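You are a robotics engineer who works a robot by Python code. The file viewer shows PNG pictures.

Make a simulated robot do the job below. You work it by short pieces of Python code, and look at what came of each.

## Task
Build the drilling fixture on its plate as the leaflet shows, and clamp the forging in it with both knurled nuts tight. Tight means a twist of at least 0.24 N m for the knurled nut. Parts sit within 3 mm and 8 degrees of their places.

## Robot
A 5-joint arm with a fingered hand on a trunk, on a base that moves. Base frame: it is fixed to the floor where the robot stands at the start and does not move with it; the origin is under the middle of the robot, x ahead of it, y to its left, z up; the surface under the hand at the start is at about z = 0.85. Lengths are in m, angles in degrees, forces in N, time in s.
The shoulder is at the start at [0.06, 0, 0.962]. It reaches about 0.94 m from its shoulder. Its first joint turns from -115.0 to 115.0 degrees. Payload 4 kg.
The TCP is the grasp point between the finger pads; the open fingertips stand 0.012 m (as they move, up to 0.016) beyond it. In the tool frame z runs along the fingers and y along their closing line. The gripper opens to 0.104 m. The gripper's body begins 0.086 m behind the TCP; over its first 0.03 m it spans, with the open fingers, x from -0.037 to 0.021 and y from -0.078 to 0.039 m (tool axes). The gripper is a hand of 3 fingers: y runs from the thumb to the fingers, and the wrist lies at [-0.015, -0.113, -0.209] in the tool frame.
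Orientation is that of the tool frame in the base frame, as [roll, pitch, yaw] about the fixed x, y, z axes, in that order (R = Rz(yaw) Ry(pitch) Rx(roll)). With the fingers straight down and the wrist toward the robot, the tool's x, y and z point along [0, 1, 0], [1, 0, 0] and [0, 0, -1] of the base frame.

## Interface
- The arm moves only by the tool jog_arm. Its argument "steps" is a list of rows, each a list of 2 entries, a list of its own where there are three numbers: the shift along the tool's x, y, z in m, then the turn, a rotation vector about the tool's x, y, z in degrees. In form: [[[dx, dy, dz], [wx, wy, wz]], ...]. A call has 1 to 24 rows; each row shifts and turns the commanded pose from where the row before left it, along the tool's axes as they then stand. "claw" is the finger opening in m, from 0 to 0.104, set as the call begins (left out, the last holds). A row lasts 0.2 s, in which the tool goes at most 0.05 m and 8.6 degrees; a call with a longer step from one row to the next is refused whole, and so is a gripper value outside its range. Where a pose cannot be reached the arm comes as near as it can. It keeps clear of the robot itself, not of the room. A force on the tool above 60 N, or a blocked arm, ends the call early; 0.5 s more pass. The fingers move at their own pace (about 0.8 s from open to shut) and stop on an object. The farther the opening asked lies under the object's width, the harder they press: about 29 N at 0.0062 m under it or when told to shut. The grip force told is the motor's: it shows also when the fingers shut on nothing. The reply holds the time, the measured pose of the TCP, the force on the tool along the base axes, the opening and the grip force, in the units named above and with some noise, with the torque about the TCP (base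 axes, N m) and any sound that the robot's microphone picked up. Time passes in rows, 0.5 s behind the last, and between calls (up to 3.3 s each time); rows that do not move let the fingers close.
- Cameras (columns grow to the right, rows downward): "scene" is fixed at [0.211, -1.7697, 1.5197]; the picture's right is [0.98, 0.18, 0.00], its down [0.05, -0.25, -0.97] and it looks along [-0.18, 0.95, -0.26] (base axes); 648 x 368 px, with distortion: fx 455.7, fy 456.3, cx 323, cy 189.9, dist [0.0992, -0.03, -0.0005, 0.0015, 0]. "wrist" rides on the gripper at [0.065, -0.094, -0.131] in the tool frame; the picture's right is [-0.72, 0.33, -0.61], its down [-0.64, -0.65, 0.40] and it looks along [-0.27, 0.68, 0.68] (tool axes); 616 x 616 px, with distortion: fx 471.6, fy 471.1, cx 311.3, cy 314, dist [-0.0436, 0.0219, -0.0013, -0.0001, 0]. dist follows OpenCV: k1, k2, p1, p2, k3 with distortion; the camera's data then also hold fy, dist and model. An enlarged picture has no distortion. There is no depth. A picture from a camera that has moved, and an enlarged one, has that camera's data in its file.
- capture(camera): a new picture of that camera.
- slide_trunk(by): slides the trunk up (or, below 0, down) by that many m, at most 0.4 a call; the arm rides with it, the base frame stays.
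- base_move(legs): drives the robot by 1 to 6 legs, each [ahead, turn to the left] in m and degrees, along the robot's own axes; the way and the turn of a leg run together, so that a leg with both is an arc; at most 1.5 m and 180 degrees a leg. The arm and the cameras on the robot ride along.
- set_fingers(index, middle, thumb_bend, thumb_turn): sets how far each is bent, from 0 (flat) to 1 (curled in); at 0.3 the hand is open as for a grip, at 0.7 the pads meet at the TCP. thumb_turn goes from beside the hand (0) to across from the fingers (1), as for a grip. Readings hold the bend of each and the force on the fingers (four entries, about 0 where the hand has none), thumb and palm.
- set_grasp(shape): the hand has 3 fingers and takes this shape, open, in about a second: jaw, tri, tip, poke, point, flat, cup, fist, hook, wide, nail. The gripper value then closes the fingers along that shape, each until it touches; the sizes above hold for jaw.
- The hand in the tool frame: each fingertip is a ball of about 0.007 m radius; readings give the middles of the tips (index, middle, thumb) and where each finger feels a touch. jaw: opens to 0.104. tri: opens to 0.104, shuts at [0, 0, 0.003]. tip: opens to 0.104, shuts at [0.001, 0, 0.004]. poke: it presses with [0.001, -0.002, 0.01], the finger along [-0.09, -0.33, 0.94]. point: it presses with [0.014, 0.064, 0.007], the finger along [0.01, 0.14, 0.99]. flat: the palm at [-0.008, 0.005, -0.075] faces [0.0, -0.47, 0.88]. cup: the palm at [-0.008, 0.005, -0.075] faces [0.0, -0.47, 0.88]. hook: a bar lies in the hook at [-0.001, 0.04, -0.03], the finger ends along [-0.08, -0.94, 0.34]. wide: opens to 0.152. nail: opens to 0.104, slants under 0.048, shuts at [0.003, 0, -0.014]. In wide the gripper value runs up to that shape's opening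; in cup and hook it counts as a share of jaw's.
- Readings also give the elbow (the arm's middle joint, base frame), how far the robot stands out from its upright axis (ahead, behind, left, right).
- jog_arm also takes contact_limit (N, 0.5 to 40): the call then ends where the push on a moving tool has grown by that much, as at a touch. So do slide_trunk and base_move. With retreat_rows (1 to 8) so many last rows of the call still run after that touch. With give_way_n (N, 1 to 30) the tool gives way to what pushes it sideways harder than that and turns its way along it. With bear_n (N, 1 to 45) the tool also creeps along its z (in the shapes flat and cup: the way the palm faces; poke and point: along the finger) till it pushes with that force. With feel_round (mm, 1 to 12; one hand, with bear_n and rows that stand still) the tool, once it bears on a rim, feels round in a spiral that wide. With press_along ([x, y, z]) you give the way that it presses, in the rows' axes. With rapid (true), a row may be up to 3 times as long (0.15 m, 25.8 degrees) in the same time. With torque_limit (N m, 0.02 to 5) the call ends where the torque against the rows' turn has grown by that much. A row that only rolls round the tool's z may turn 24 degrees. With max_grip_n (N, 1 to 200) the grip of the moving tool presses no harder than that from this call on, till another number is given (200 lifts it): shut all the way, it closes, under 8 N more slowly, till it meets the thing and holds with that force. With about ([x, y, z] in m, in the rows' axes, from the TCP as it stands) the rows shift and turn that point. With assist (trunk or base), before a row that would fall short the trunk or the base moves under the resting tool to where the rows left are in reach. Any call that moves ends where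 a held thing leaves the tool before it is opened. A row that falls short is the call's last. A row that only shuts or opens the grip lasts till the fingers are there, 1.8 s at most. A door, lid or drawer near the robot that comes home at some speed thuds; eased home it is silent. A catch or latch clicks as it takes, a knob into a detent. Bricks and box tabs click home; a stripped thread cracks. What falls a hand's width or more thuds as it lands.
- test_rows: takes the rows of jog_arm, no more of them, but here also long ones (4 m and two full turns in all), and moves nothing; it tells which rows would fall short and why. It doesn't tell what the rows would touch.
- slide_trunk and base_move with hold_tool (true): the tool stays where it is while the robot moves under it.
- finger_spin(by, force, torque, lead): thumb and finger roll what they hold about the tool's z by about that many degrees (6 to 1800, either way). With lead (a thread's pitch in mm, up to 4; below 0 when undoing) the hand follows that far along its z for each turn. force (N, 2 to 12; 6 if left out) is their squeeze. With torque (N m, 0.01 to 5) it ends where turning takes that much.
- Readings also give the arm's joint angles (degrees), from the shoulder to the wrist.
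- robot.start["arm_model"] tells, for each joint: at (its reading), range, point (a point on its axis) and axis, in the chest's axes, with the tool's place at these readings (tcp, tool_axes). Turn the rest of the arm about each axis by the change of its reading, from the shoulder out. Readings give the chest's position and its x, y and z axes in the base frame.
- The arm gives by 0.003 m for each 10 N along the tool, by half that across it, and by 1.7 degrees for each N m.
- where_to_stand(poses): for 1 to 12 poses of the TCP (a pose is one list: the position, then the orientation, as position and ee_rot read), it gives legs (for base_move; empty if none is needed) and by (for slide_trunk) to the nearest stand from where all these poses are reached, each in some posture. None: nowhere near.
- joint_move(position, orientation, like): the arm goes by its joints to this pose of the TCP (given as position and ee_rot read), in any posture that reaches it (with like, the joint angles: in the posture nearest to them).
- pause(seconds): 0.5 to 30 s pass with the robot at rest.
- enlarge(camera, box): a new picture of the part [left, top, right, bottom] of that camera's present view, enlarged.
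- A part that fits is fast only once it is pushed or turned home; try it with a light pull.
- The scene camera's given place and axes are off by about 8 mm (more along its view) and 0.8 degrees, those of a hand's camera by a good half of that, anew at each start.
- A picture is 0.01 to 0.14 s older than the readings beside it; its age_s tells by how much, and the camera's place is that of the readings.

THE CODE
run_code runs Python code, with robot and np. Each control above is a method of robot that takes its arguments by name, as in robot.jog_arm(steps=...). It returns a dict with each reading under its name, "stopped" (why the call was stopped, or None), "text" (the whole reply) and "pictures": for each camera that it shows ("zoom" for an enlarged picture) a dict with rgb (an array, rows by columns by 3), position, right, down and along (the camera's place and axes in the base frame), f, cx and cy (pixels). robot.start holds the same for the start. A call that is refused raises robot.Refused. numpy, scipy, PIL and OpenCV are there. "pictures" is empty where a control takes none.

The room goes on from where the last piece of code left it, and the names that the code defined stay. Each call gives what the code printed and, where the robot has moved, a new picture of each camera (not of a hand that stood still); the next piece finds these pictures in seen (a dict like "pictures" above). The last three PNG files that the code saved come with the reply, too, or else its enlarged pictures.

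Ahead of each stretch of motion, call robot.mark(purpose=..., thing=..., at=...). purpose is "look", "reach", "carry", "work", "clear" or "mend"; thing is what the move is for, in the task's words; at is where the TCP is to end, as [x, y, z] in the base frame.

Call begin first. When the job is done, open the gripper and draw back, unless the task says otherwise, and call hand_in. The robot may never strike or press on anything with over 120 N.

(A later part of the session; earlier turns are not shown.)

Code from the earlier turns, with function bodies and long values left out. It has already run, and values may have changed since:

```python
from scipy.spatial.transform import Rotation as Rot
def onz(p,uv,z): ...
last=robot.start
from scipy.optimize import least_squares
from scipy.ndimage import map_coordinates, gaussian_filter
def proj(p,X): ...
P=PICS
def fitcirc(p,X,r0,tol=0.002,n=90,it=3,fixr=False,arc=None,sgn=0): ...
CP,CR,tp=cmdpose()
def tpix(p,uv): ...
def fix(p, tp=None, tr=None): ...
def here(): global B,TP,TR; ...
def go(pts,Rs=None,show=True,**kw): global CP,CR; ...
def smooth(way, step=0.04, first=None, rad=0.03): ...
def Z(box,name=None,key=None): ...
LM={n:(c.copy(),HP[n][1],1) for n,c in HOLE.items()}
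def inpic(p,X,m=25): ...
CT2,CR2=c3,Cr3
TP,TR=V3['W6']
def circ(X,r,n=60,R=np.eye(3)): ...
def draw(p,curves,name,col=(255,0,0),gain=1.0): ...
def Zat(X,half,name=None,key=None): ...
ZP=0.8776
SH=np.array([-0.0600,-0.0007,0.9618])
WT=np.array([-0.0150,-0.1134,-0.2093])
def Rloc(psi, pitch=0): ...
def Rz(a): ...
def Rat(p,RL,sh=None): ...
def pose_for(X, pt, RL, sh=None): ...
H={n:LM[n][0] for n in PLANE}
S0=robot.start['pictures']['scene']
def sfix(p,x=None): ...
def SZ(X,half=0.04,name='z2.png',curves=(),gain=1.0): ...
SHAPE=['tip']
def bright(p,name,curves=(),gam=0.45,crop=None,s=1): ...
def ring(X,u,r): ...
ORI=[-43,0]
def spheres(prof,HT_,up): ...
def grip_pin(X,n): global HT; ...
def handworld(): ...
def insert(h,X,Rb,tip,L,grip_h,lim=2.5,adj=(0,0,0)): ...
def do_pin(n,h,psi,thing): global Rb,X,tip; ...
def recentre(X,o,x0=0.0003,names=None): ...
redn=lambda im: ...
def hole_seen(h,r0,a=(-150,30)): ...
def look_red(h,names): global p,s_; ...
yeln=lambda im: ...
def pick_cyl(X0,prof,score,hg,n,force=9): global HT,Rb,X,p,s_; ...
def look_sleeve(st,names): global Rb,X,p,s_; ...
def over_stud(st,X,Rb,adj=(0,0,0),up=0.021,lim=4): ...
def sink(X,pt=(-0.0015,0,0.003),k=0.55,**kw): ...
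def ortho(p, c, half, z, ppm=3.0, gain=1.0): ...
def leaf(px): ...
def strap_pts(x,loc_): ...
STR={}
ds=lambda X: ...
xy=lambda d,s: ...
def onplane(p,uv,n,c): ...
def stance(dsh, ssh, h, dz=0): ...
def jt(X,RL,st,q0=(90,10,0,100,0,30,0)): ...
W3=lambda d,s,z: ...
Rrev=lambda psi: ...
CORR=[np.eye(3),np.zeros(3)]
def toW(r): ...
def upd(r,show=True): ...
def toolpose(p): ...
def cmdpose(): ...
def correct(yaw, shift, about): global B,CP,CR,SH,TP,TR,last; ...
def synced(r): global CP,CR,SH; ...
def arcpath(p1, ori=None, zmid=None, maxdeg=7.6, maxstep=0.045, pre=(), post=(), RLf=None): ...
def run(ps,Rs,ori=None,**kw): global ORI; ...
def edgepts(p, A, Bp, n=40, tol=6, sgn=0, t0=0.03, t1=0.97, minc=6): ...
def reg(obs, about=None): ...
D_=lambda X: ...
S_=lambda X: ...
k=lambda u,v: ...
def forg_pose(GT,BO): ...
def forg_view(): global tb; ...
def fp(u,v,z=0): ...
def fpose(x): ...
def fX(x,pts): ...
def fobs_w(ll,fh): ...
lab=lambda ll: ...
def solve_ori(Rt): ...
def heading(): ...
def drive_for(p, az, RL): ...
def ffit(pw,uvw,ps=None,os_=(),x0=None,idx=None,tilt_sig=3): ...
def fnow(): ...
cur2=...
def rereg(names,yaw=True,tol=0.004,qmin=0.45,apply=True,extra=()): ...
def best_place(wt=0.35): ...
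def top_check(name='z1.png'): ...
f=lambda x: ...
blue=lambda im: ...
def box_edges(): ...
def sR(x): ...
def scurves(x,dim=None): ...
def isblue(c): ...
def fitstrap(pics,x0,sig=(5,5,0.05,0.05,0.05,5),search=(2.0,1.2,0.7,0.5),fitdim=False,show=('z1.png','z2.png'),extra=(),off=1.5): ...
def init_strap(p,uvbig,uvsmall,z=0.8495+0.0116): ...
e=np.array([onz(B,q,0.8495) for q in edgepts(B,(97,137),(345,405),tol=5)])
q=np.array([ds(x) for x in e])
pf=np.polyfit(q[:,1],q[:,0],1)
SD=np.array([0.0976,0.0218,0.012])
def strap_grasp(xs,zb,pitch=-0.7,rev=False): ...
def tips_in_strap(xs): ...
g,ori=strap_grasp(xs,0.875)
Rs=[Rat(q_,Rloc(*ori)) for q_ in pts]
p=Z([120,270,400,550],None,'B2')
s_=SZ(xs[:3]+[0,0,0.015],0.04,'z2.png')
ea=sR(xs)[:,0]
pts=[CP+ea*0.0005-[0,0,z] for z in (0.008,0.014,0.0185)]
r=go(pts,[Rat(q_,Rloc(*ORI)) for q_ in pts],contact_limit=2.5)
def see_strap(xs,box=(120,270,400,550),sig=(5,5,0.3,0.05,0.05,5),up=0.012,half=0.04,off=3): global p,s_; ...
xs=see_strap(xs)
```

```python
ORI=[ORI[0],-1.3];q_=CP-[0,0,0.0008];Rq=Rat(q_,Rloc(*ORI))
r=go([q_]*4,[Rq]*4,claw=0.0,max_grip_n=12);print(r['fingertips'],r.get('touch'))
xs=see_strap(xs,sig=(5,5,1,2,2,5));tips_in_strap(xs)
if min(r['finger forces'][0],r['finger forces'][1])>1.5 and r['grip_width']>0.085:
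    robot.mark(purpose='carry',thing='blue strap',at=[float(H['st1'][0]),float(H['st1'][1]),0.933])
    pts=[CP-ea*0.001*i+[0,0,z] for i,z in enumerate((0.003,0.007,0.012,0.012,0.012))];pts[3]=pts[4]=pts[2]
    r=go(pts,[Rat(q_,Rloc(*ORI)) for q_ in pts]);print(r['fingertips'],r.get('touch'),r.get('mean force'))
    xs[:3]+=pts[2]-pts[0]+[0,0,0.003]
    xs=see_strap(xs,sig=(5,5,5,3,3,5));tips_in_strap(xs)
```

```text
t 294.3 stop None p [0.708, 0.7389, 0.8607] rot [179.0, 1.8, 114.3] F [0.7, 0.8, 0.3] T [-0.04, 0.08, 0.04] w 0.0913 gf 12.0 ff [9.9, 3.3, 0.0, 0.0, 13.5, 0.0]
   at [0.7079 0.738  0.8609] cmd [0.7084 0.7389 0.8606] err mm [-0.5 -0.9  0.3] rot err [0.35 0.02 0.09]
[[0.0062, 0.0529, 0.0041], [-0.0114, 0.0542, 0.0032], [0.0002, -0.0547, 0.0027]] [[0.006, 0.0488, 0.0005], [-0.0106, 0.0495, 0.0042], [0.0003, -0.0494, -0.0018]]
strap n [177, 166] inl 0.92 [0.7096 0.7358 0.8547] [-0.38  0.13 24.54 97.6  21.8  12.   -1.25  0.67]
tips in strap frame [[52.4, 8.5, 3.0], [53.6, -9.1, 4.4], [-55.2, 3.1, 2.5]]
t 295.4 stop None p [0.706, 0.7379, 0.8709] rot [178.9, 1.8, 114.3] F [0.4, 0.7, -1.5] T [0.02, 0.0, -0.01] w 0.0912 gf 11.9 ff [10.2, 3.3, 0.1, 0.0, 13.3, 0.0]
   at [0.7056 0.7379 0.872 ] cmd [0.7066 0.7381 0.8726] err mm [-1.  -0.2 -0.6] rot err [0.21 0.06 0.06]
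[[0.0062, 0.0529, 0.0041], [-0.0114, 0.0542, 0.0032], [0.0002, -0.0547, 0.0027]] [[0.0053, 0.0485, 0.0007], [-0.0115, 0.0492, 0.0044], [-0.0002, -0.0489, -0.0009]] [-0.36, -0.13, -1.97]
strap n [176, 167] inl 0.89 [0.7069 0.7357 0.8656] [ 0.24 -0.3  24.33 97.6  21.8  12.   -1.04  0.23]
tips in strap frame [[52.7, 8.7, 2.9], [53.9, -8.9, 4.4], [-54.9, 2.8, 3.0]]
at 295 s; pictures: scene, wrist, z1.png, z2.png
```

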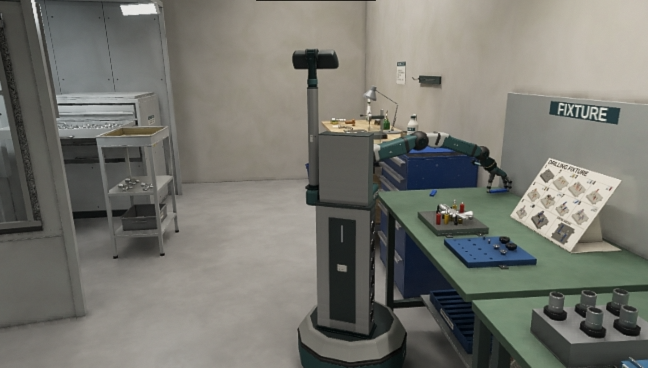

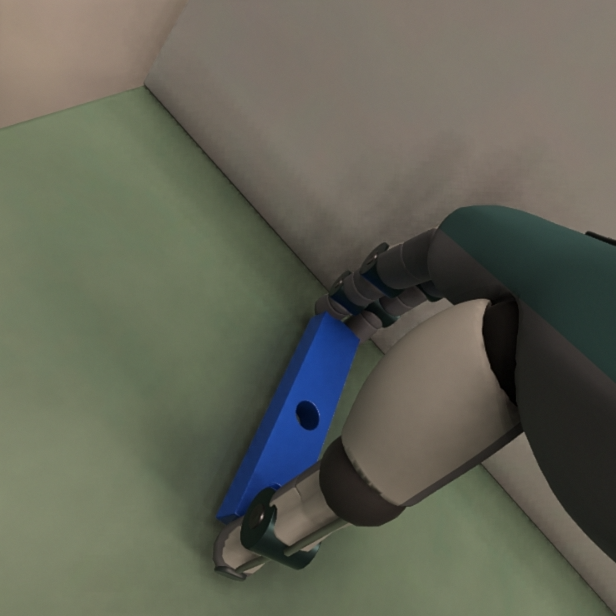

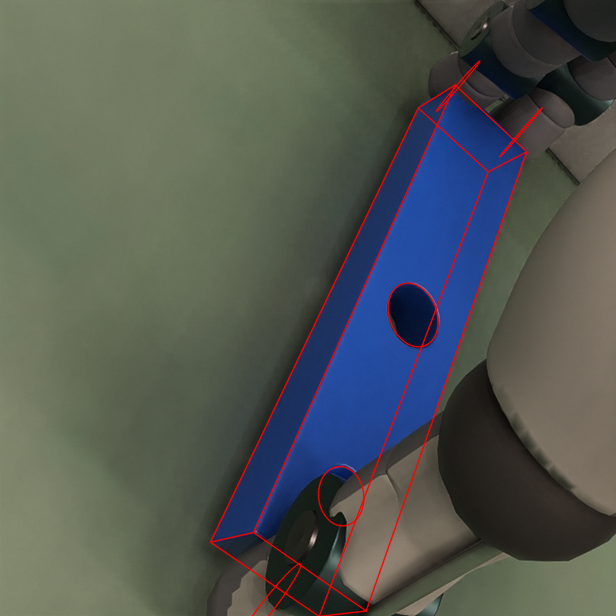

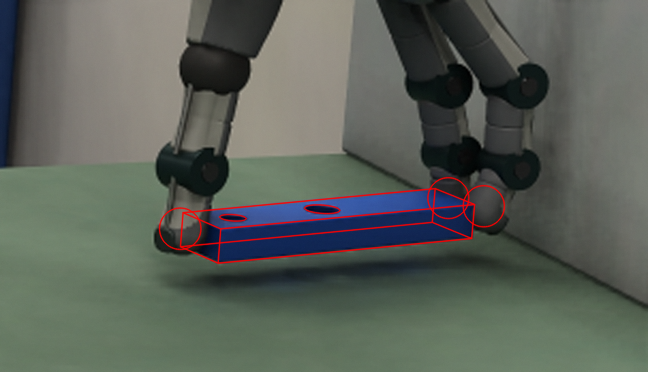

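```python
RS=TR.T@sR(xs);tS=TR.T@(xs[:3]-TP)
def snow():
    R=TR@RS;yaw=np.arctan2(R[1,0]-R[0,1],R[0,0]+R[1,1]);v=np.degrees(Rot.from_matrix(Rz(-yaw)@R).as_rotvec())
    return np.r_[TP+TR@tS,v[:2],np.degrees(yaw)]
def starget(st,h):
    e=(H[st]-H[h])*[1,1,0];e/=np.linalg.norm(e);yaw=np.arctan2(e[1],e[0])
    return np.r_[H[st][:2]+e[:2]*0.0026,ZP+0.043+0.006],Rz(yaw)
cS,RSt=starget('st1','a');Rt=RSt@RS.T;pt=cS-Rt@tS;az,ps_,pi_=solve_ori(Rt);print(pt,az,ps_,pi_)
h0=heading();c0=np.array(last['chest position']);print(ds(c0),np.degrees(h0)-16.5)
h1=np.radians(92+16.5);hm=(h0+h1)/2;c1=c0-0.05*np.array([np.cos(hm),np.sin(hm),0]);hv=np.array([np.cos(h1),np.sin(h1),0])
off=-(Rloc(ps_,pi_)@WT)[1];n_=np.array([-np.sin(np.radians(az)),np.cos(np.radians(az)),0])
t=((pt-c1-0.06*hv)@n_-off)/(hv@n_);sh1=c1+(0.06+t)*hv;print(t,ds(sh1),np.linalg.norm((pt-sh1)[:2]))
LEGS=[[-0.05,float(np.degrees(h1-h0))],[float(t),0]]
p1=SH+Rz(h0-h1)@(pt-sh1);p1[2]=0.985;print(ds(p1))
ps,Rs=arcpath(p1,[ps_,pi_],pre=[CP-ea*0.01+[0,0,0.012]],maxdeg=5,maxstep=0.04);print(len(ps),[np.round(np.r_[ds(q_),q_[2]],3).tolist() for q_ in ps])
print(jt(pt,Rloc(ps_,pi_),(sh1,sh1-0.06*hv,Rz(h1))))
```

```text
[0.3954 0.1277 0.9331] 14.094952971853496 2.6665558230884012 -0.786885774832683
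[0.1302 0.3485] 63.44705137624899
-0.3652509101681921 [ 0.1302 -0.0054] 0.34276254202144263
[0.4568 0.2367]
18 [[0.935, 0.489, 0.885], [0.912, 0.459, 0.891], [0.887, 0.43, 0.896], [0.862, 0.404, 0.902], [0.836, 0.379, 0.908], [0.809, 0.356, 0.914], [0.781, 0.336, 0.92], [0.752, 0.317, 0.926], [0.723, 0.3, 0.932], [0.694, 0.285, 0.938], [0.664, 0.272, 0.944], [0.634, 0.261, 0.95], [0.604, 0.252, 0.955], [0.575, 0.245, 0.961], [0.545, 0.24, 0.967], [0.515, 0.237, 0.973], [0.486, 0.236, 0.979], [0.457, 0.237, 0.985]]
(array([ 94.4,  -8.8, 152.1,  -1.1,  -3.4]), 0.0, 0.3)
at 295 s; pictures: none, as the robot has not moved
```

```python
for dz in (0.1,0.07,0.04):
    for d_ in (0.12,0.11,0.10,0.09):
        st=stance(d_,-0.005,88,dz)
        print(dz,d_,[jt(np.r_[pt[:2],z],Rloc(ps_,pi_),st)[0][[1,2]].tolist() for z in (0.931,0.975)])
```

```text
0.1 0.12 [[-6.7, 150.5], [-14.0, 147.5]]
0.1 0.11 [[-5.0, 148.8], [-12.2, 145.9]]
0.1 0.1 [[-3.4, 147.1], [-10.3, 144.3]]
0.1 0.09 [[-1.9, 145.4], [-8.6, 142.7]]
0.07 0.12 [[-11.9, 148.6], [-17.9, 144.9]]
0.07 0.11 [[-10.1, 147.0], [-16.0, 143.3]]
0.07 0.1 [[-8.3, 145.3], [-14.1, 141.8]]
0.07 0.09 [[-6.6, 143.7], [-12.3, 140.2]]
0.04 0.12 [[-16.2, 146.2], [-21.1, 141.7]]
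0.04 0.11 [[-14.3, 144.6], [-19.1, 140.3]]
0.04 0.1 [[-12.5, 143.0], [-17.2, 138.8]]
0.04 0.09 [[-10.7, 141.4], [-15.3, 137.3]]
at 295 s; pictures: none, as the robot has not moved
```

```python
h1=np.radians(83.3+16.5);hm=(h0+h1)/2;c1=c0-0.05*np.array([np.cos(hm),np.sin(hm),0]);hv=np.array([np.cos(h1),np.sin(h1),0])
t=((pt-c1-0.06*hv)@n_-off)/(hv@n_);sh1=c1+(0.06+t)*hv;print(t,ds(sh1),np.linalg.norm((pt-sh1)[:2]))
LEGS=[[-0.05,float(np.degrees(h1-h0))],[float(t),0]]
p1=SH+Rz(h0-h1)@(pt-sh1);p1[2]=0.98;print(ds(p1))
ps,Rs=arcpath(p1,[ps_,pi_],pre=[CP-ea*0.01+[0,0,0.012]],maxdeg=5,maxstep=0.042)
print(len(ps),jt(pt,Rloc(ps_,pi_),(sh1,sh1-0.06*hv,Rz(h1))))
run(ps,Rs,[ps_,pi_]);print(last['fingertips'],last.get('touch'))
x0=snow();print(x0)
xs=see_strap(x0,sig=(5,5,5,3,3,5),off=4);tips_in_strap(xs)
```

```text
-0.3660005970067135 [ 0.0802 -0.0033] 0.3928051457767948
[0.5247 0.265 ]
14 (array([ 85.7,  -0.6, 143.6,  -0.8,  -3.4]), 0.0, 0.3)
t 299.4 stop None p [0.368, 0.4019, 0.981] rot [179.4, 2.2, 86.7] F [0.2, -0.4, -1.6] T [-0.03, 0.01, 0.02] w 0.0924 gf 12.1 ff [9.7, 3.2, 0.0, 0.0, 12.7, 0.1]
   at [0.368  0.4019 0.981 ] cmd [0.3678 0.4032 0.98  ] err mm [ 0.2 -1.3  1. ] rot err [ 0.19 -0.11  0.15]
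[[0.0062, 0.0529, 0.0041], [-0.0114, 0.0542, 0.0032], [0.0002, -0.0547, 0.0027]] [[0.0057, 0.0491, 0.0011], [-0.0113, 0.0494, 0.004], [-0.0004, -0.0493, 0.0]]
[ 0.3681  0.3992  0.9745 -0.1123  0.1825 -3.2008]
strap n [172, 63] inl 0.93 [0.3687 0.3986 0.9728] [ 1.67 -0.32 -3.06 97.6  21.8  12.   -1.28  2.  ]
tips in strap frame [[52.1, 9.2, 3.8], [53.3, -8.3, 5.9], [-55.5, 3.6, 5.1]]
at 299 s; pictures: scene, wrist, z1.png, z2.png
```

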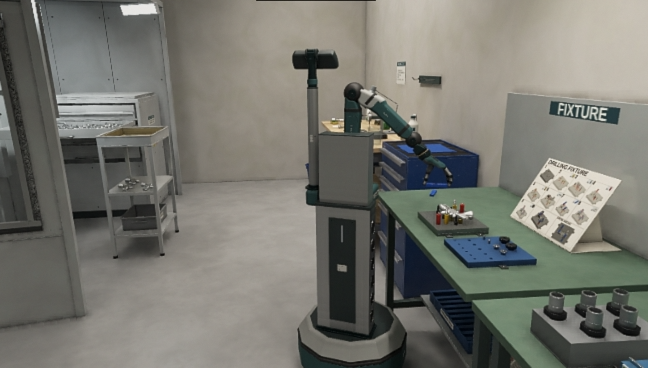

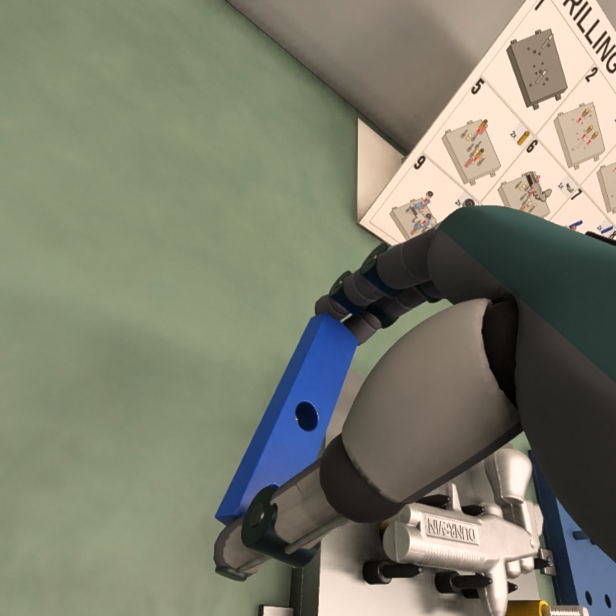

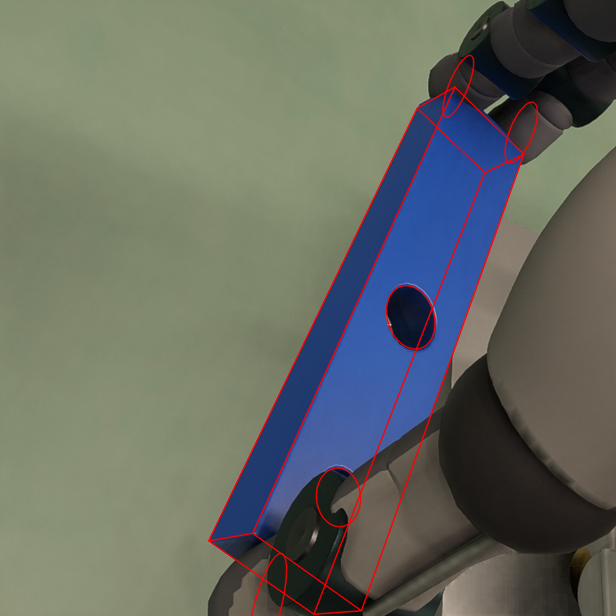

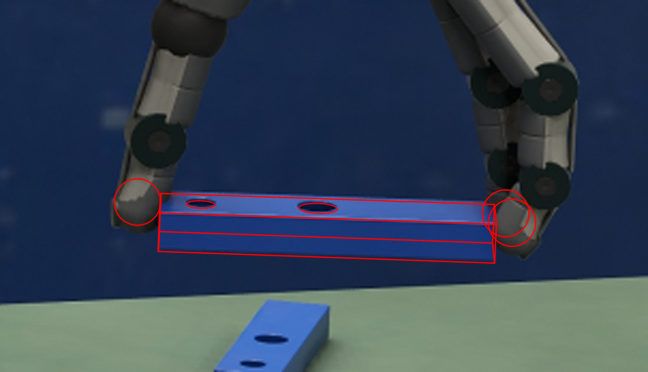

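```python
RS=TR.T@sR(xs);tS=TR.T@(xs[:3]-TP)
synced(robot.base_move(legs=LEGS));print(last['fingertips'],last.get('touch'))
draw(B,cur2+[circ(LM[n][0],LM[n][1]) for n in ('st1','st2','at','bt')],'z3.png',col=(0,0,255))
x0=snow();print(x0)
p=Z([120,270,400,550],None,'Bx');xs=fitstrap([p],x0,sig=(5,5,2,2,2,5));tips_in_strap(xs)
s_=SZ(np.r_[H['st1'][:2],0.955],0.04,'z2.png',scurves(xs))
```

```text
t 303.0 stop None p [0.3981, 0.1321, 0.9795] rot [179.3, 2.1, 106.7] F [0.0, 0.0, -1.6] T [0.01, -0.02, 0.02] w 0.0903 gf 11.8 ff [10.0, 2.9, 0.1, 0.0, 12.9, 0.0]
   odo [0.0326, -0.0333, 98.6] chest [ 0.0296 -0.0326  1.0602] 99.86 shoulder ds [0.0836 0.0029] q [86.0, -7.6, 0.0, 140.6, 0.0, 9.3, -3.6]
   cmd-meas [-0.1  0.4  0.2] [ 0.13 -0.13 -0.21]
[[0.0062, 0.0529, 0.0041], [-0.0114, 0.0542, 0.0032], [-0.0002, -0.0553, 0.0024]] [[0.0064, 0.0492, 0.0011], [-0.0112, 0.0491, 0.0044], [0.0001, -0.0498, -0.0014]]
[ 0.3992  0.1296  0.9712  1.6779 -0.3436 16.8997]
strap n [177] inl 0.98 [0.3997 0.1296 0.9711] [ 2.03 -0.73 17.24 97.6  21.8  12.    0.    0.  ]
tips in strap frame [[51.7, 9.0, 3.5], [52.9, -8.5, 5.7], [-56.5, 3.7, 5.9]]
at 303 s; pictures: scene, wrist, z3.png, z1.png, z2.png
```

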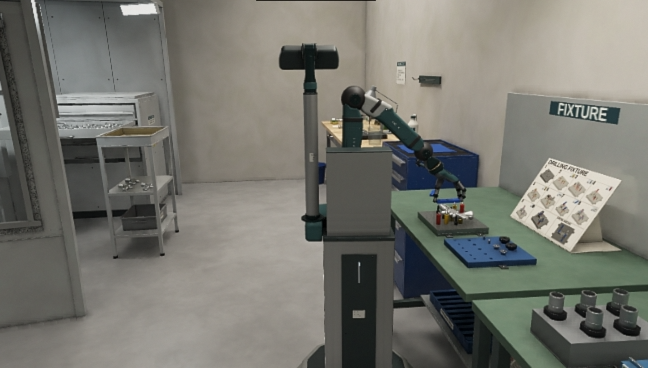

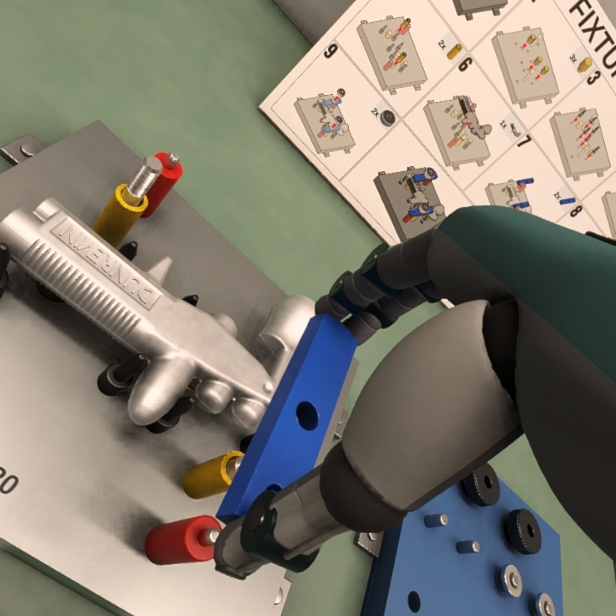

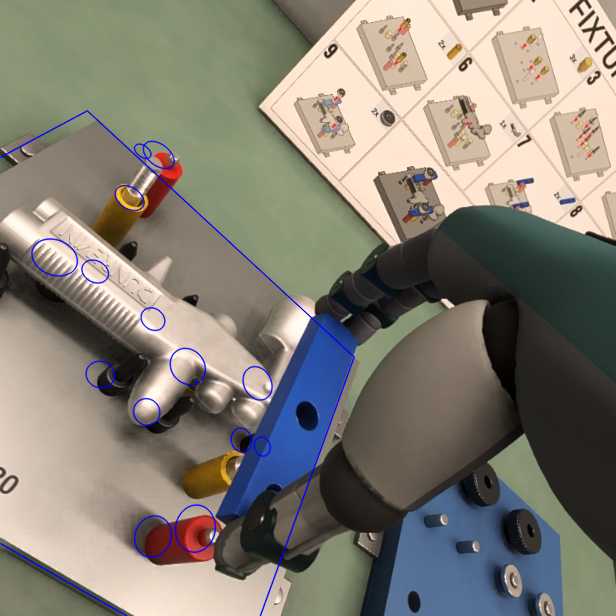

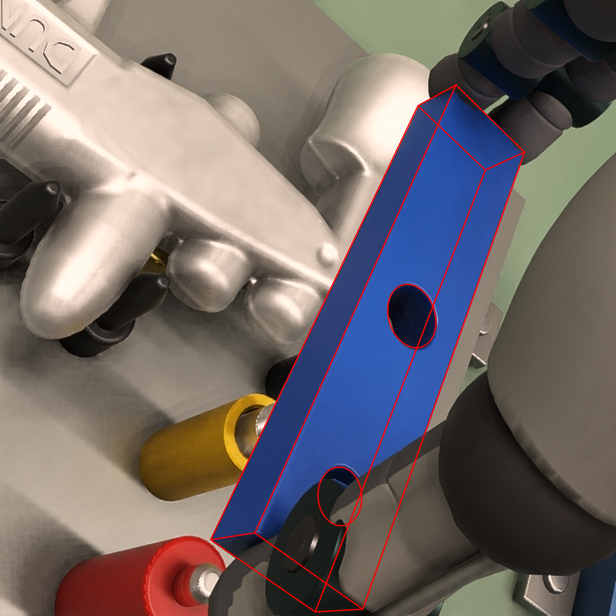

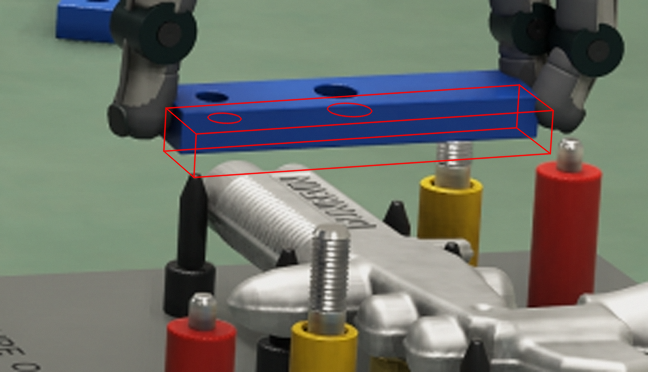

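```python
q=onz(B,(152,164),0.9455);print((q-H['st2'])[:2]*1000)
correct(0,(H['st2']-q)[:2],TP.copy())
LM['y1t']=(np.r_[H['st1'][:2],ZP+0.040],0.0083,0);LM['y2t']=(np.r_[H['st2'][:2],ZP+0.040],0.0083,0)
rereg(['st2','at','nut1','nut2','y1t','y2t'],tol=0.003)
rereg(['st2','at','nut1','nut2','y1t','y2t','bt'],tol=0.001,apply=False)
x0=snow();xs=see_strap(x0,sig=(5,5,5,3,3,5),off=1.0,up=-0.01);tips_in_strap(xs)
draw(B,cur2+[circ(LM[n][0],LM[n][1]) for n in ('st1','st2','at','bt')],'z3.png',col=(0,0,255))
```

```text
[-0.0527 -7.6713]
   st2 [1.67 0.27] 3.94 0.96 True
   at [1.03 1.85] 8.54 0.7 True
   nut1 [-0.82  0.46] 5.27 0.78 True
   nut2 [-1.29  0.48] 5.23 0.71 True
   y1t [ 1.64 -0.53] 7.87 0.46 True
   y2t [ 1.02 -0.57] 8.44 0.86 True
reg [-0.69 -0.96  0.36] rms 0.78
   st2 [ 0.17 -0.41] 3.93 0.94 True
   at [-0.13  0.73] 8.81 0.68 True
   nut1 [-0.31  0.71] 5.25 0.76 True
   nut2 [-0.38  0.81] 5.24 0.72 True
   y1t [-0.14  0.04] 8.49 0.73 True
   y2t [-0.45 -1.22] 8.43 0.88 True
   bt [-0.6  -0.62] 8.79 0.63 True
reg [ 0.3  -0.04 -0.03] rms 0.54
strap n [175, 167] inl 0.87 [0.3986 0.1364 0.9715] [ 2.48  0.34 17.07 97.6  21.8  12.   -1.83  2.76]
tips in strap frame [[52.0, 9.3, 4.0], [53.3, -8.1, 6.4], [-56.2, 3.0, 4.4]]
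at 303 s; pictures: z1.png, z2.png, z3.png
```

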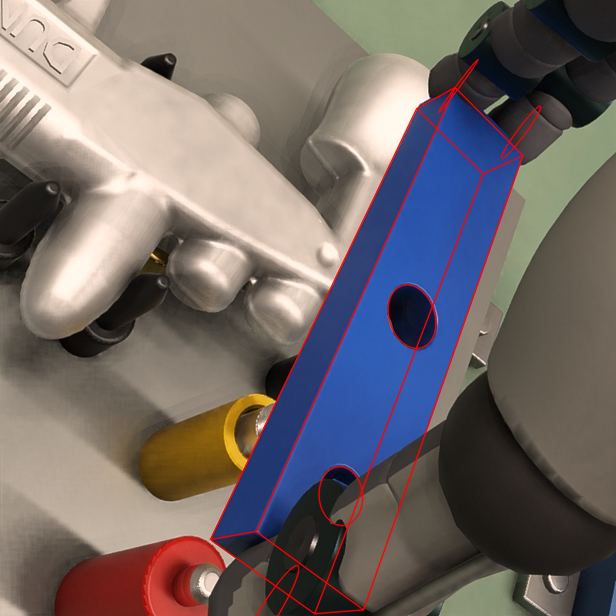

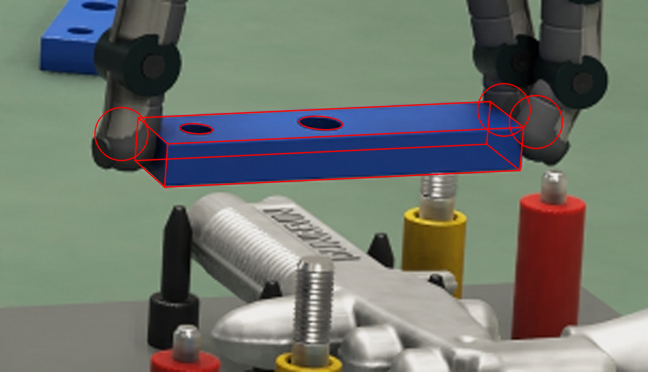

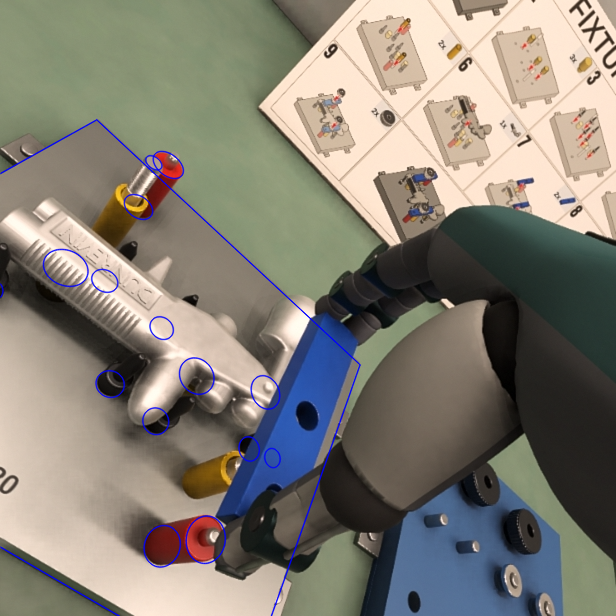

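```python
def correct(yaw,shift,about):
    global CP,CR,TP,TR,SH,last,B
    Q=Rz(yaw);about=np.r_[about[:2],0];t=about-Q@about+np.r_[shift,0][:3]
    CORR[0],CORR[1]=Q@CORR[0],Q@CORR[1]+t
    CP,CR,TP,TR,SH=Q@CP+t,Q@CR,Q@TP+t,Q@TR,Q@SH+t
    last=toW({**last,**last['raw']});B=fix(B)
SIG={'st1':0.1,'st2':0.1,'nut1':0.2,'nut2':0.2,'tab':0.15,'tab2':0.2,'th1':0.2,'th2':0.2,'th3':0.25,'at':0.5,'bt':0.5,'y1t':0.4,'y2t':0.4}
def pnp(names,pts=(),tol=0.0012,apply=True,sz=2.0,syaw=0.5,qmin=0.55):
    global TP,TR,B
    ob=[]
    for n in names:
        X0,r0,sg=LM[n]
        if not inpic(B,X0,10): continue
        p=Zat(X0,r0+0.006);c,r_,q=fitcirc(p,X0,r0,tol=tol,sgn=sg,it=4,fixr=True);c,r_,q=fitcirc(p,c,r0,tol=0.0006,sgn=sg)
        if q>qmin and abs(r_-r0)<0.0004: ob.append((n,X0,tpix(p,proj(p,c)[0]),SIG.get(n,0.3)))
        else: print('  skip',n,round(r_*1000,2),round(q,2))
    for n,X0,p,uv,sg in pts: ob.append((n,X0,tpix(p,np.array(uv,float)),sg))
    L_=np.array([o[1] for o in ob]);xy_=np.array([o[2] for o in ob]);w=np.array([o[3] for o in ob])[:,None]
    def f(x):
        Xc=((L_-TP-x[:3]/1000)@(Rot.from_rotvec(np.radians(x[3:])).as_matrix()@TR)-CT2)@CR2
        return np.r_[((Xc[:,:2]/Xc[:,2:]-xy_)*Xc[:,2:]*1000/w).ravel(),x[:2]/5,x[2]/sz,x[3:5]/0.1,x[5]/syaw]
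    s=least_squares(f,np.zeros(6),loss='soft_l1',f_scale=2);x=s.x;res=f(x)[:2*len(ob)].reshape(-1,2)*w
    print('pnp',np.round(x,2),{o[0]:np.round(r_,2).tolist() for o,r_ in zip(ob,res)})
    if apply=='base': correct(np.radians(x[5]),x[:3]/1000,TP.copy());TR=Rot.from_rotvec(np.radians([x[3],x[4],0])).as_matrix()@TR;B=fix(B)
    elif apply: TP=TP+x[:3]/1000;TR=Rot.from_rotvec(np.radians(x[3:])).as_matrix()@TR;B=fix(B)
    return x
pz=Z([100,330,290,520],None,'pz');bright(pz,'z3.png',[circ(H[h]+[0,0,0.0402],0.0014) for h in 'eh']+[circ(np.r_[H['st1'][:2],z],0.005) for z in (0.918,0.9216,0.93)],gam=0.7)
pnp(['st2','at','bt','nut1','nut2','y1t','y2t','tab','tab2','th1'],apply='base')
x0=snow();xs=see_strap(x0,sig=(5,5,5,3,3,5),off=0.7,up=-0.01);tips_in_strap(xs)
pz=fix(pz);bright(pz,'z3.png',[circ(H[h]+[0,0,0.0402],0.0014) for h in 'eh']+[circ(np.r_[H['st1'][:2],z],0.005) for z in (0.918,0.9216,0.93)],gam=0.7)
```

```text
pnp [-0.73  0.02  0.67  0.01 -0.02  0.01] {'st2': [-0.08, 0.01], 'at': [0.66, -0.04], 'bt': [0.33, -0.31], 'nut1': [0.01, 0.05], 'nut2': [-0.04, -0.05], 'y1t': [0.23, -0.38], 'y2t': [-0.05, -0.88], 'tab': [0.53, 0.64], 'tab2': [-0.36, -0.18], 'th1': [-0.05, -0.08]}
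strap n [175, 167] inl 0.86 [0.3978 0.1364 0.9723] [ 2.44  0.34 17.09 97.6  21.8  12.   -1.02  1.99]
tips in strap frame [[52.1, 9.3, 4.0], [53.4, -8.2, 6.3], [-56.1, 3.0, 4.3]]
at 303 s; pictures: z1.png, z2.png, z3.png
```

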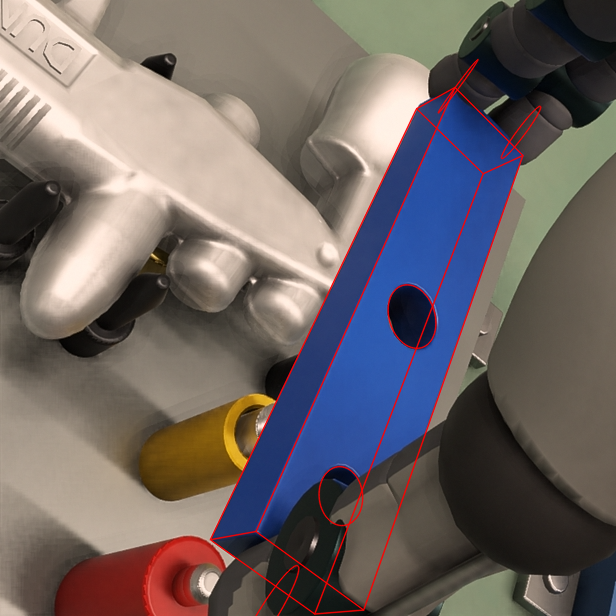

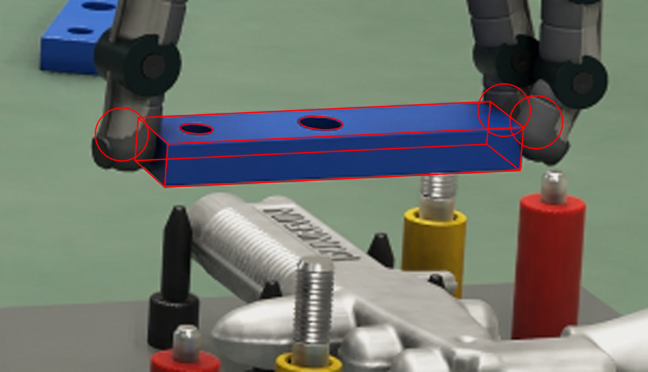

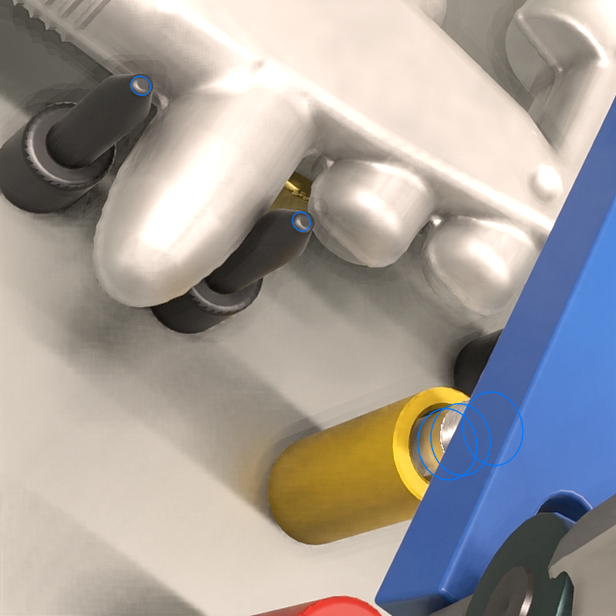

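```python
x0=xs.copy();x0[:3]+=[-0.001,0.0007,0.002]
xs=fitstrap([p,s_],x0,sig=(5,5,5,3,3,5),off=0.01,fitdim=True,search=(1.2,0.7,0.5,0.4));tips_in_strap(xs)
RS=TR.T@sR(xs);tS=TR.T@(xs[:3]-TP)
def place_strap(st,h,wt=0.25,RLf=Rloc):
    cS,RSt=starget(st,h);hb=tS+RS@[-0.0026,0,0];top=np.r_[H[st][:2],cS[2]]
    def f(x):
        p_,R=pose_for(top,hb,RLf(*x));v=np.degrees(Rot.from_matrix(RSt.T@R@RS).as_rotvec());return v*[wt,wt,1]
    s=least_squares(f,ORI);p_,R=pose_for(top,hb,RLf(*s.x));print('ori',s.x,'roll,pitch,yaw err',f(s.x)/[wt,wt,1],p_);return p_,list(s.x)
def holes_vs(st,h,xs):
    R=sR(xs);a=xs[:3]+R@[-0.0026,0,-0.006];b=xs[:3]+R@[-0.0369,0,-0.006]
    e1=a-np.r_[H[st][:2],0.9456];e2=b-np.r_[H[h][:2],ZP+0.051]
    print('hole-stud',np.round(e1*1000,2),'hole-heel',np.round(e2*1000,2));return e1,e2
holes_vs('st1','a',xs);pt,ori=place_strap('st1','a')
print(np.linalg.norm((H['st1']-H['a'])[:2]),np.linalg.norm((H['st2']-H['b'])[:2]))
```

```text
strap n [172, 162] inl 0.99 [0.3967 0.1371 0.9741] [ 3.64  0.33 17.06 97.91 21.77 11.46  0.    0.  ]
tips in strap frame [[52.9, 8.3, 2.0], [54.2, -9.1, 4.7], [-55.3, 2.0, 2.5]]
hole-stud [ 0.12 12.15 22.52] hole-heel [-0.2  11.89 39.72]
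ori [ 4.2841 -1.1284] roll,pitch,yaw err [ 2.4669 -0.1444  0.1069] [0.3958 0.1274 0.9325]
0.033920728132747 0.03362006522112603
at 303 s; pictures: z1.png, z2.png
```

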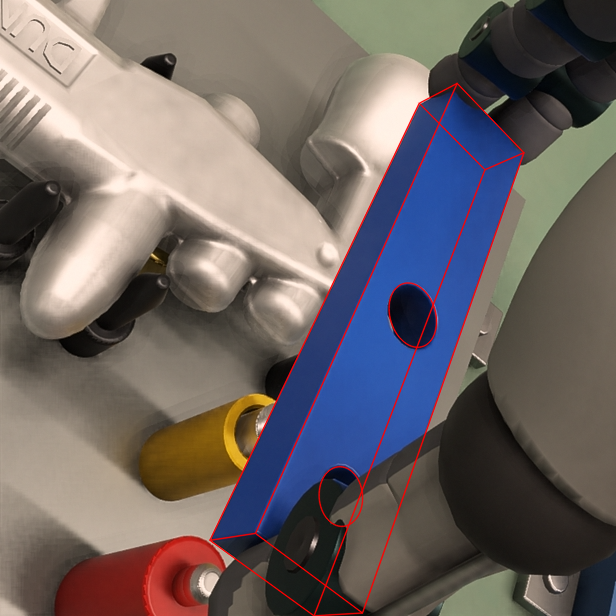

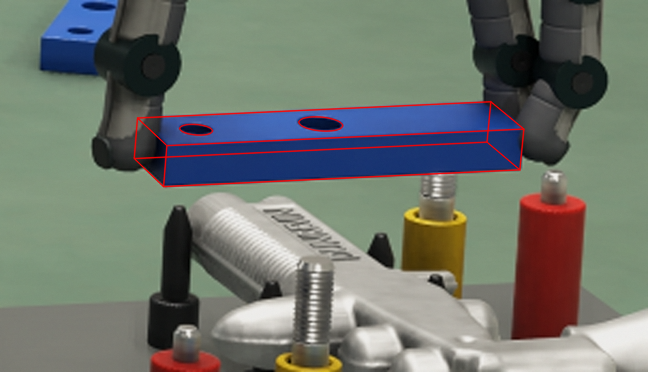

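```python
SD=np.array([0.0979,0.0218,0.0115])
g=pt+[0,0,0.029]
pts=smooth([CP,[g[0],g[1],CP[2]-0.006],g],0.008,rad=0.005);Rs=[Rat(q_,Rloc(*ori)) for q_ in pts]
run(pts,Rs,ori,contact_limit=4)
def check_strap(st,h,names,**kw):
    global xs,RS,tS
    pnp(names,sz=0.7,syaw=0.15)
    xs=see_strap(snow(),sig=(2,2,2,2,2,2),off=0.15,up=-0.008,**kw)
    RS=TR.T@sR(xs);tS=TR.T@(xs[:3]-TP)
    return holes_vs(st,h,xs)
e1,e2=check_strap('st1','a',['st2','at','bt','nut1','nut2','y2t','tab','th1'])
pz=Z([190,400,330,540],None,'pz');bright(pz,'z3.png',[circ(np.r_[H['st1'][:2],z],0.005) for z in (0.918,0.9216,0.93)]+[circ(LM['at'][0],0.009)],gam=0.7)
```

```text
t 304.5 stop None p [0.3961, 0.1274, 0.9614] rot [178.9, 3.3, 106.87] F [0.5, -0.1, -1.7] T [0.0, -0.03, -0.02] w 0.0919 gf 12.0 ff [9.4, 3.0, 0.0, 0.0, 12.2, 0.1]
   at [0.3959 0.1274 0.9608] cmd [0.3958 0.1274 0.9615] err mm [ 0.1  0.  -0.7] rot err [ 0.14  0.06 -0.03]
pnp [-0.76  0.57  0.18  0.03  0.01  0.09] {'st2': [-0.08, -0.0], 'at': [0.59, -0.3], 'bt': [0.53, -0.16], 'nut1': [-0.03, 0.03], 'nut2': [-0.08, -0.06], 'y2t': [0.02, -0.89], 'tab': [0.27, 0.37], 'th1': [-0.12, -0.18]}
strap n [172, 165] inl 0.96 [0.3959 0.1256 0.9543] [ 2.55 -0.4  17.11 97.9  21.8  11.5   0.03  0.21]
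hole-stud [-0.61  0.63  2.73] hole-heel [-0.92  0.36 19.49]
at 305 s; pictures: scene, wrist, z1.png, z2.png, z3.png
```

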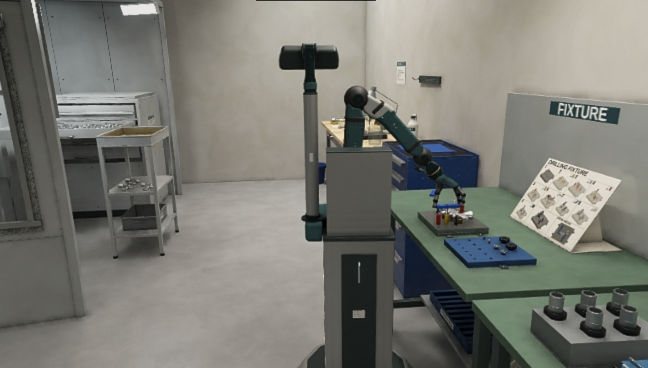

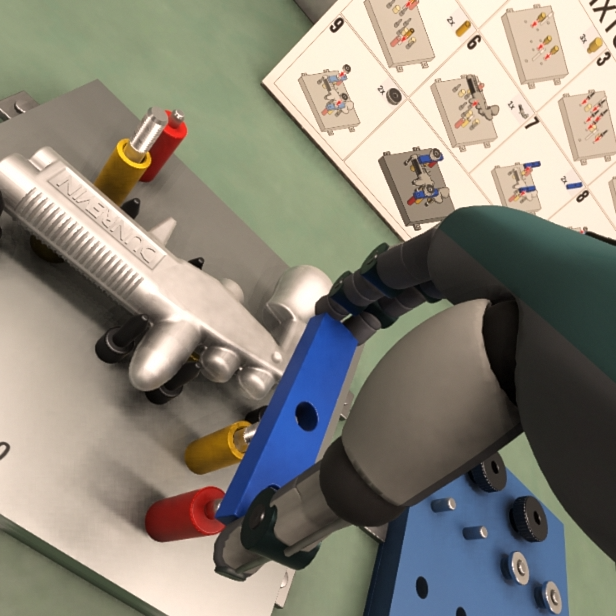

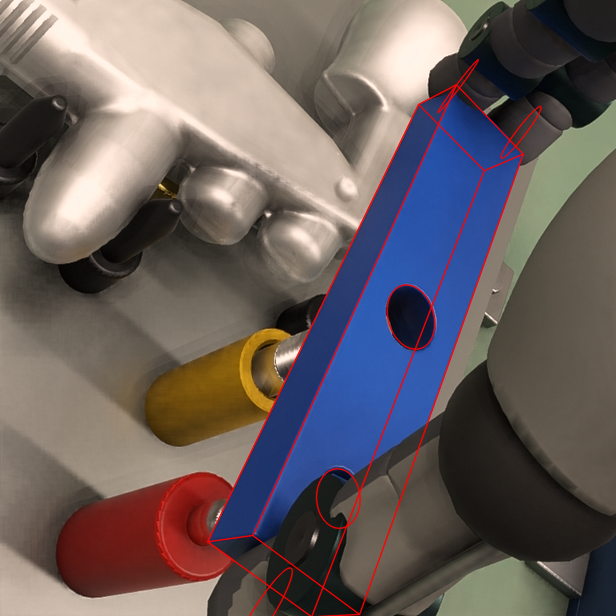

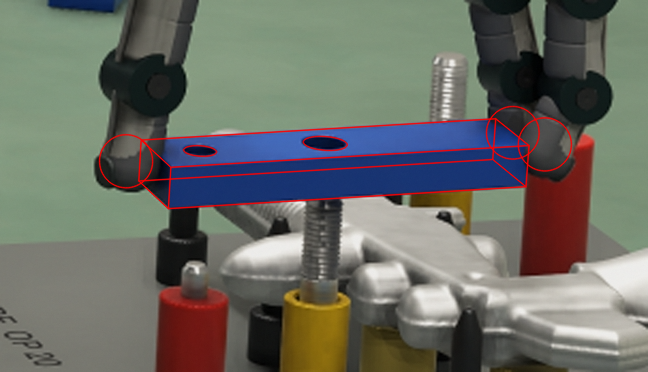

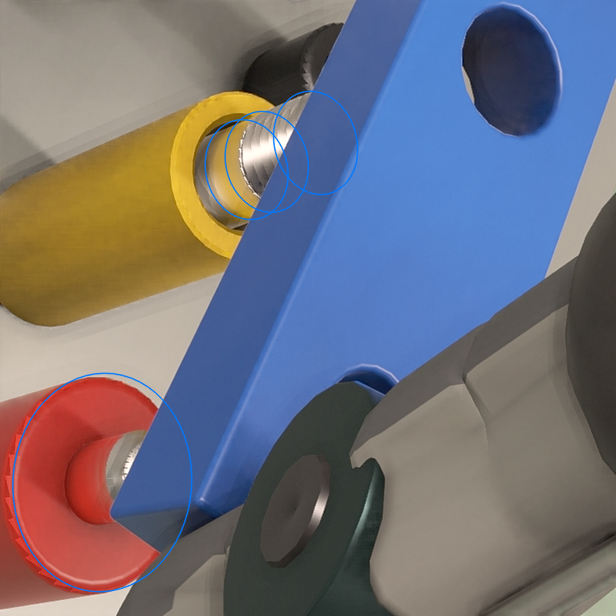

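```python
def lower_strap(e1,RLf=Rloc,lim=4,k_=0.7):
    d1=-e1*[k_,k_,0];gap=e1[2];tot=gap+0.025;z0=TP[2]
    pts=[CP+d1-[0,0,z] for z in (max(gap-0.002,0.0005),gap+0.003,gap+0.010,gap+0.016,gap+0.021,tot+0.001)]
    r=go(pts,[Rat(q_,RLf(*ORI)) for q_ in pts],contact_limit=lim)
    print('sunk %.1f of %.1f'%((z0-TP[2])*1000,tot*1000),r['fingertips'],r.get('touch'))
lower_strap(e1)
e1,e2=check_strap('st1','a',['st2','bt','nut1','nut2','y2t','tab','th1'])
```

```text
t 306.3 stop None p [0.3973, 0.1276, 0.9334] rot [179.2, 3.4, 106.87] F [0.1, 1.1, -0.5] T [-0.04, 0.09, -0.04] w 0.0919 gf 11.6 ff [9.5, 2.9, 0.0, 0.1, 12.5, 0.0]
   at [0.3973 0.1266 0.9325] cmd [0.3962 0.127  0.9328] err mm [ 1.2 -0.3 -0.3] rot err [ 0.21 -0.06 -0.01]
sunk 28.5 of 27.7 [[0.0062, 0.0529, 0.0041], [-0.0114, 0.0542, 0.0032], [0.0004, -0.0559, 0.0029]] [[0.0059, 0.0488, 0.0011], [-0.011, 0.0481, 0.0038], [0.0, -0.0485, -0.0007]]
pnp [-0.66  0.33  0.03  0.06 -0.05  0.12] {'st2': [-0.08, 0.0], 'bt': [0.95, 0.08], 'nut1': [0.02, 0.06], 'nut2': [-0.15, -0.07], 'y2t': [-0.01, -0.93], 'tab': [0.48, 0.21], 'th1': [-0.13, -0.19]}
strap n [156, 152] inl 0.95 [0.3974 0.1246 0.9261] [ 1.37 -0.23 16.97 97.9  21.8  11.5  -0.02  0.05]
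hole-stud [  0.88  -0.52 -25.54] hole-heel [ 0.54 -0.72 -8.68]
at 306 s; pictures: scene, wrist, z1.png, z2.png
```

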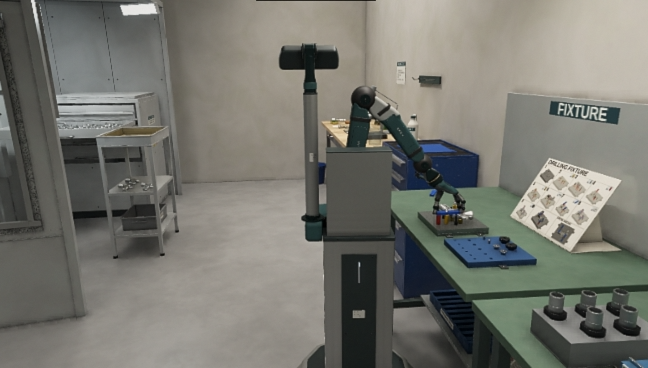

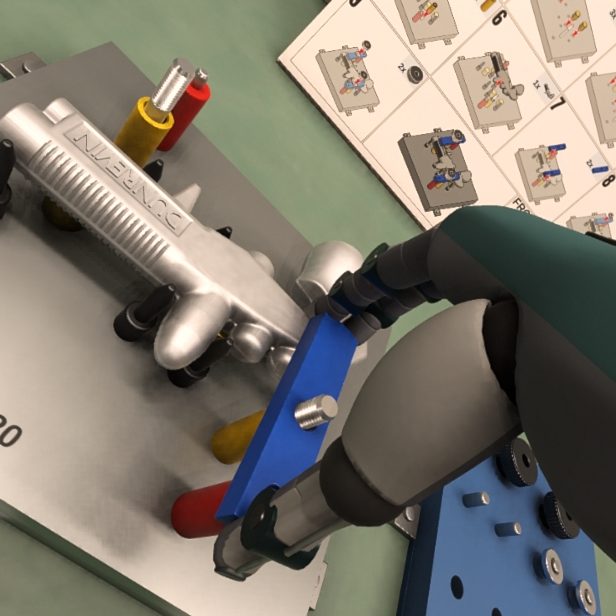

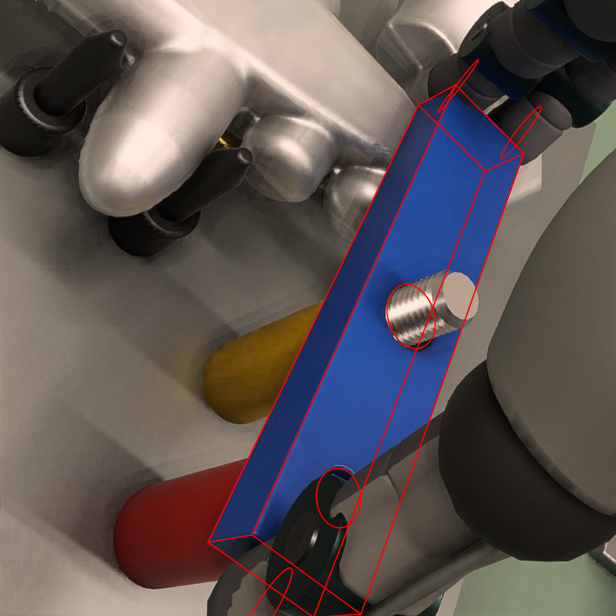

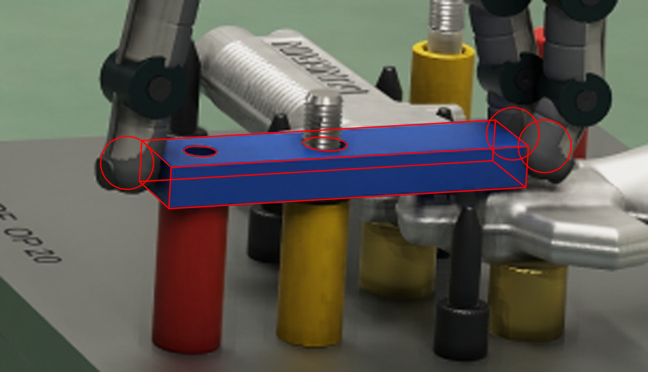

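```python
robot.mark(purpose='clear',thing='blue strap',at=[float(CP[0]),float(CP[1]),0.975])
pts=[CP.copy(),CP.copy(),CP+[0,0,0.004],CP+[0,0,0.018],CP+[0,0,0.043]]
go(pts,[Rat(q_,Rloc(*ORI)) for q_ in pts],claw=0.104,max_grip_n=20)
pnp(['st2','bt','nut1','nut2','y2t','tab','th1','st1'],sz=0.7,syaw=0.15)
xB=fitstrap([Z([100,300,400,600],None),SZ(xs[:3],0.04,'z2.png')],xs,sig=(2,2,2,2,2,2),off=0.15,show=('z3.png','z4.png'));holes_vs('st1','a',xB)
SA=STR['A'];xs=np.r_[SA[:2],0.8495+0.00575,0,0,np.degrees(SA[2])]
def strap_grasp(xs,zb,pitch=-1.0,pt_=(0.0,-0.001,0.0028)):
    def f(psi):
        g,R=pose_for(np.r_[xs[:2],zb],pt_,Rloc(psi,pitch));return (np.degrees(np.arctan2(R[1,1],R[0,1]))-xs[5]+180)%360-180
    from scipy.optimize import brentq
    psi=brentq(f,-30,30);g,R=pose_for(np.r_[xs[:2],zb],pt_,Rloc(psi,pitch));return g,[psi,pitch]
g,ori=strap_grasp(xs,0.90);print(g,ori,np.linalg.norm((g-SH)[:2]))
robot.mark(purpose='reach',thing='blue strap',at=[float(g[0]),float(g[1]),0.862])
upd(robot.set_grasp(shape='tip'),False);SHAPE[0]='tip';here();print(last['fingertips'])
ps,Rs=arcpath(g,ori,zmid=0.98,maxdeg=6,maxstep=0.045);print(len(ps),[np.round(np.r_[ds(q_),q_[2]],3).tolist() for q_ in ps])
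run(ps,Rs,ori);print(last['fingertips'])
p=Z([120,270,400,550],None,'A1');draw(p,scurves(xs),'z1.png')
```

```text
t 308.5 stop None p [0.3969, 0.1249, 0.9775] rot [179.0, 3.2, 106.97] F [0.4, -0.2, -0.6] T [0.02, -0.01, 0.02] w 0.1021 gf 0.1 ff [0.0, 0.0, 0.1, 0.1, 0.1, 0.0]
   at [0.3964 0.1259 0.9766] cmd [0.3962 0.127  0.9758] err mm [ 0.2 -1.   0.8] rot err [ 0.09  0.03 -0.1 ]
  skip y2t 8.16 0.54
pnp [-0.51  0.56  0.15 -0.03  0.18  0.09] {'st2': [-0.65, 0.02], 'bt': [-0.15, -0.31], 'nut1': [0.86, 1.09], 'nut2': [-0.43, -0.02], 'tab': [0.2, 0.18], 'th1': [-0.84, -0.38], 'st1': [1.37, -0.11]}
strap n [218, 175] inl 0.97 [0.3978 0.1243 0.9259] [ 0.46  0.25 16.98 97.9  21.8  11.5  -0.5  -0.03]
hole-stud [  1.26  -0.99 -25.64] hole-heel [ 0.93 -1.19 -8.49]
[0.3728 0.6967 0.9028] [15.211141292738589, -1.0] 0.7542813056781713
[[-0.0002, 0.0585, 0.0014], [-0.0085, -0.0034, -0.0453], [0.0007, -0.0601, 0.0022]]
18 [[0.494, 0.01, 0.977], [0.514, 0.03, 0.978], [0.532, 0.052, 0.979], [0.55, 0.076, 0.98], [0.566, 0.101, 0.98], [0.581, 0.128, 0.98], [0.594, 0.157, 0.98], [0.606, 0.187, 0.98], [0.616, 0.218, 0.98], [0.624, 0.251, 0.98], [0.63, 0.285, 0.98], [0.634, 0.32, 0.98], [0.636, 0.356, 0.98], [0.636, 0.392, 0.971], [0.634, 0.43, 0.954], [0.629, 0.468, 0.937], [0.622, 0.506, 0.92], [0.613, 0.545, 0.903]]
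t 314.3 stop None p [0.3728, 0.6964, 0.9041] rot [178.9, 12.0, 166.87] F [0.4, -0.2, -0.8] T [0.02, 0.0, -0.03] w 0.0976 gf 0.2 ff [0.1, 0.0, 0.0, 0.0, 0.1, 0.1]
   at [0.3728 0.6964 0.9044] cmd [0.3728 0.6967 0.9028] err mm [-0.  -0.3  1.6] rot err [-0.05  0.04  0.05]
[[0.0001, 0.0596, 0.0025], [-0.0093, -0.0029, -0.0469], [0.0007, -0.0601, 0.0022]]
at 315 s; pictures: scene, wrist, z3.png, z4.png, z1.png
```

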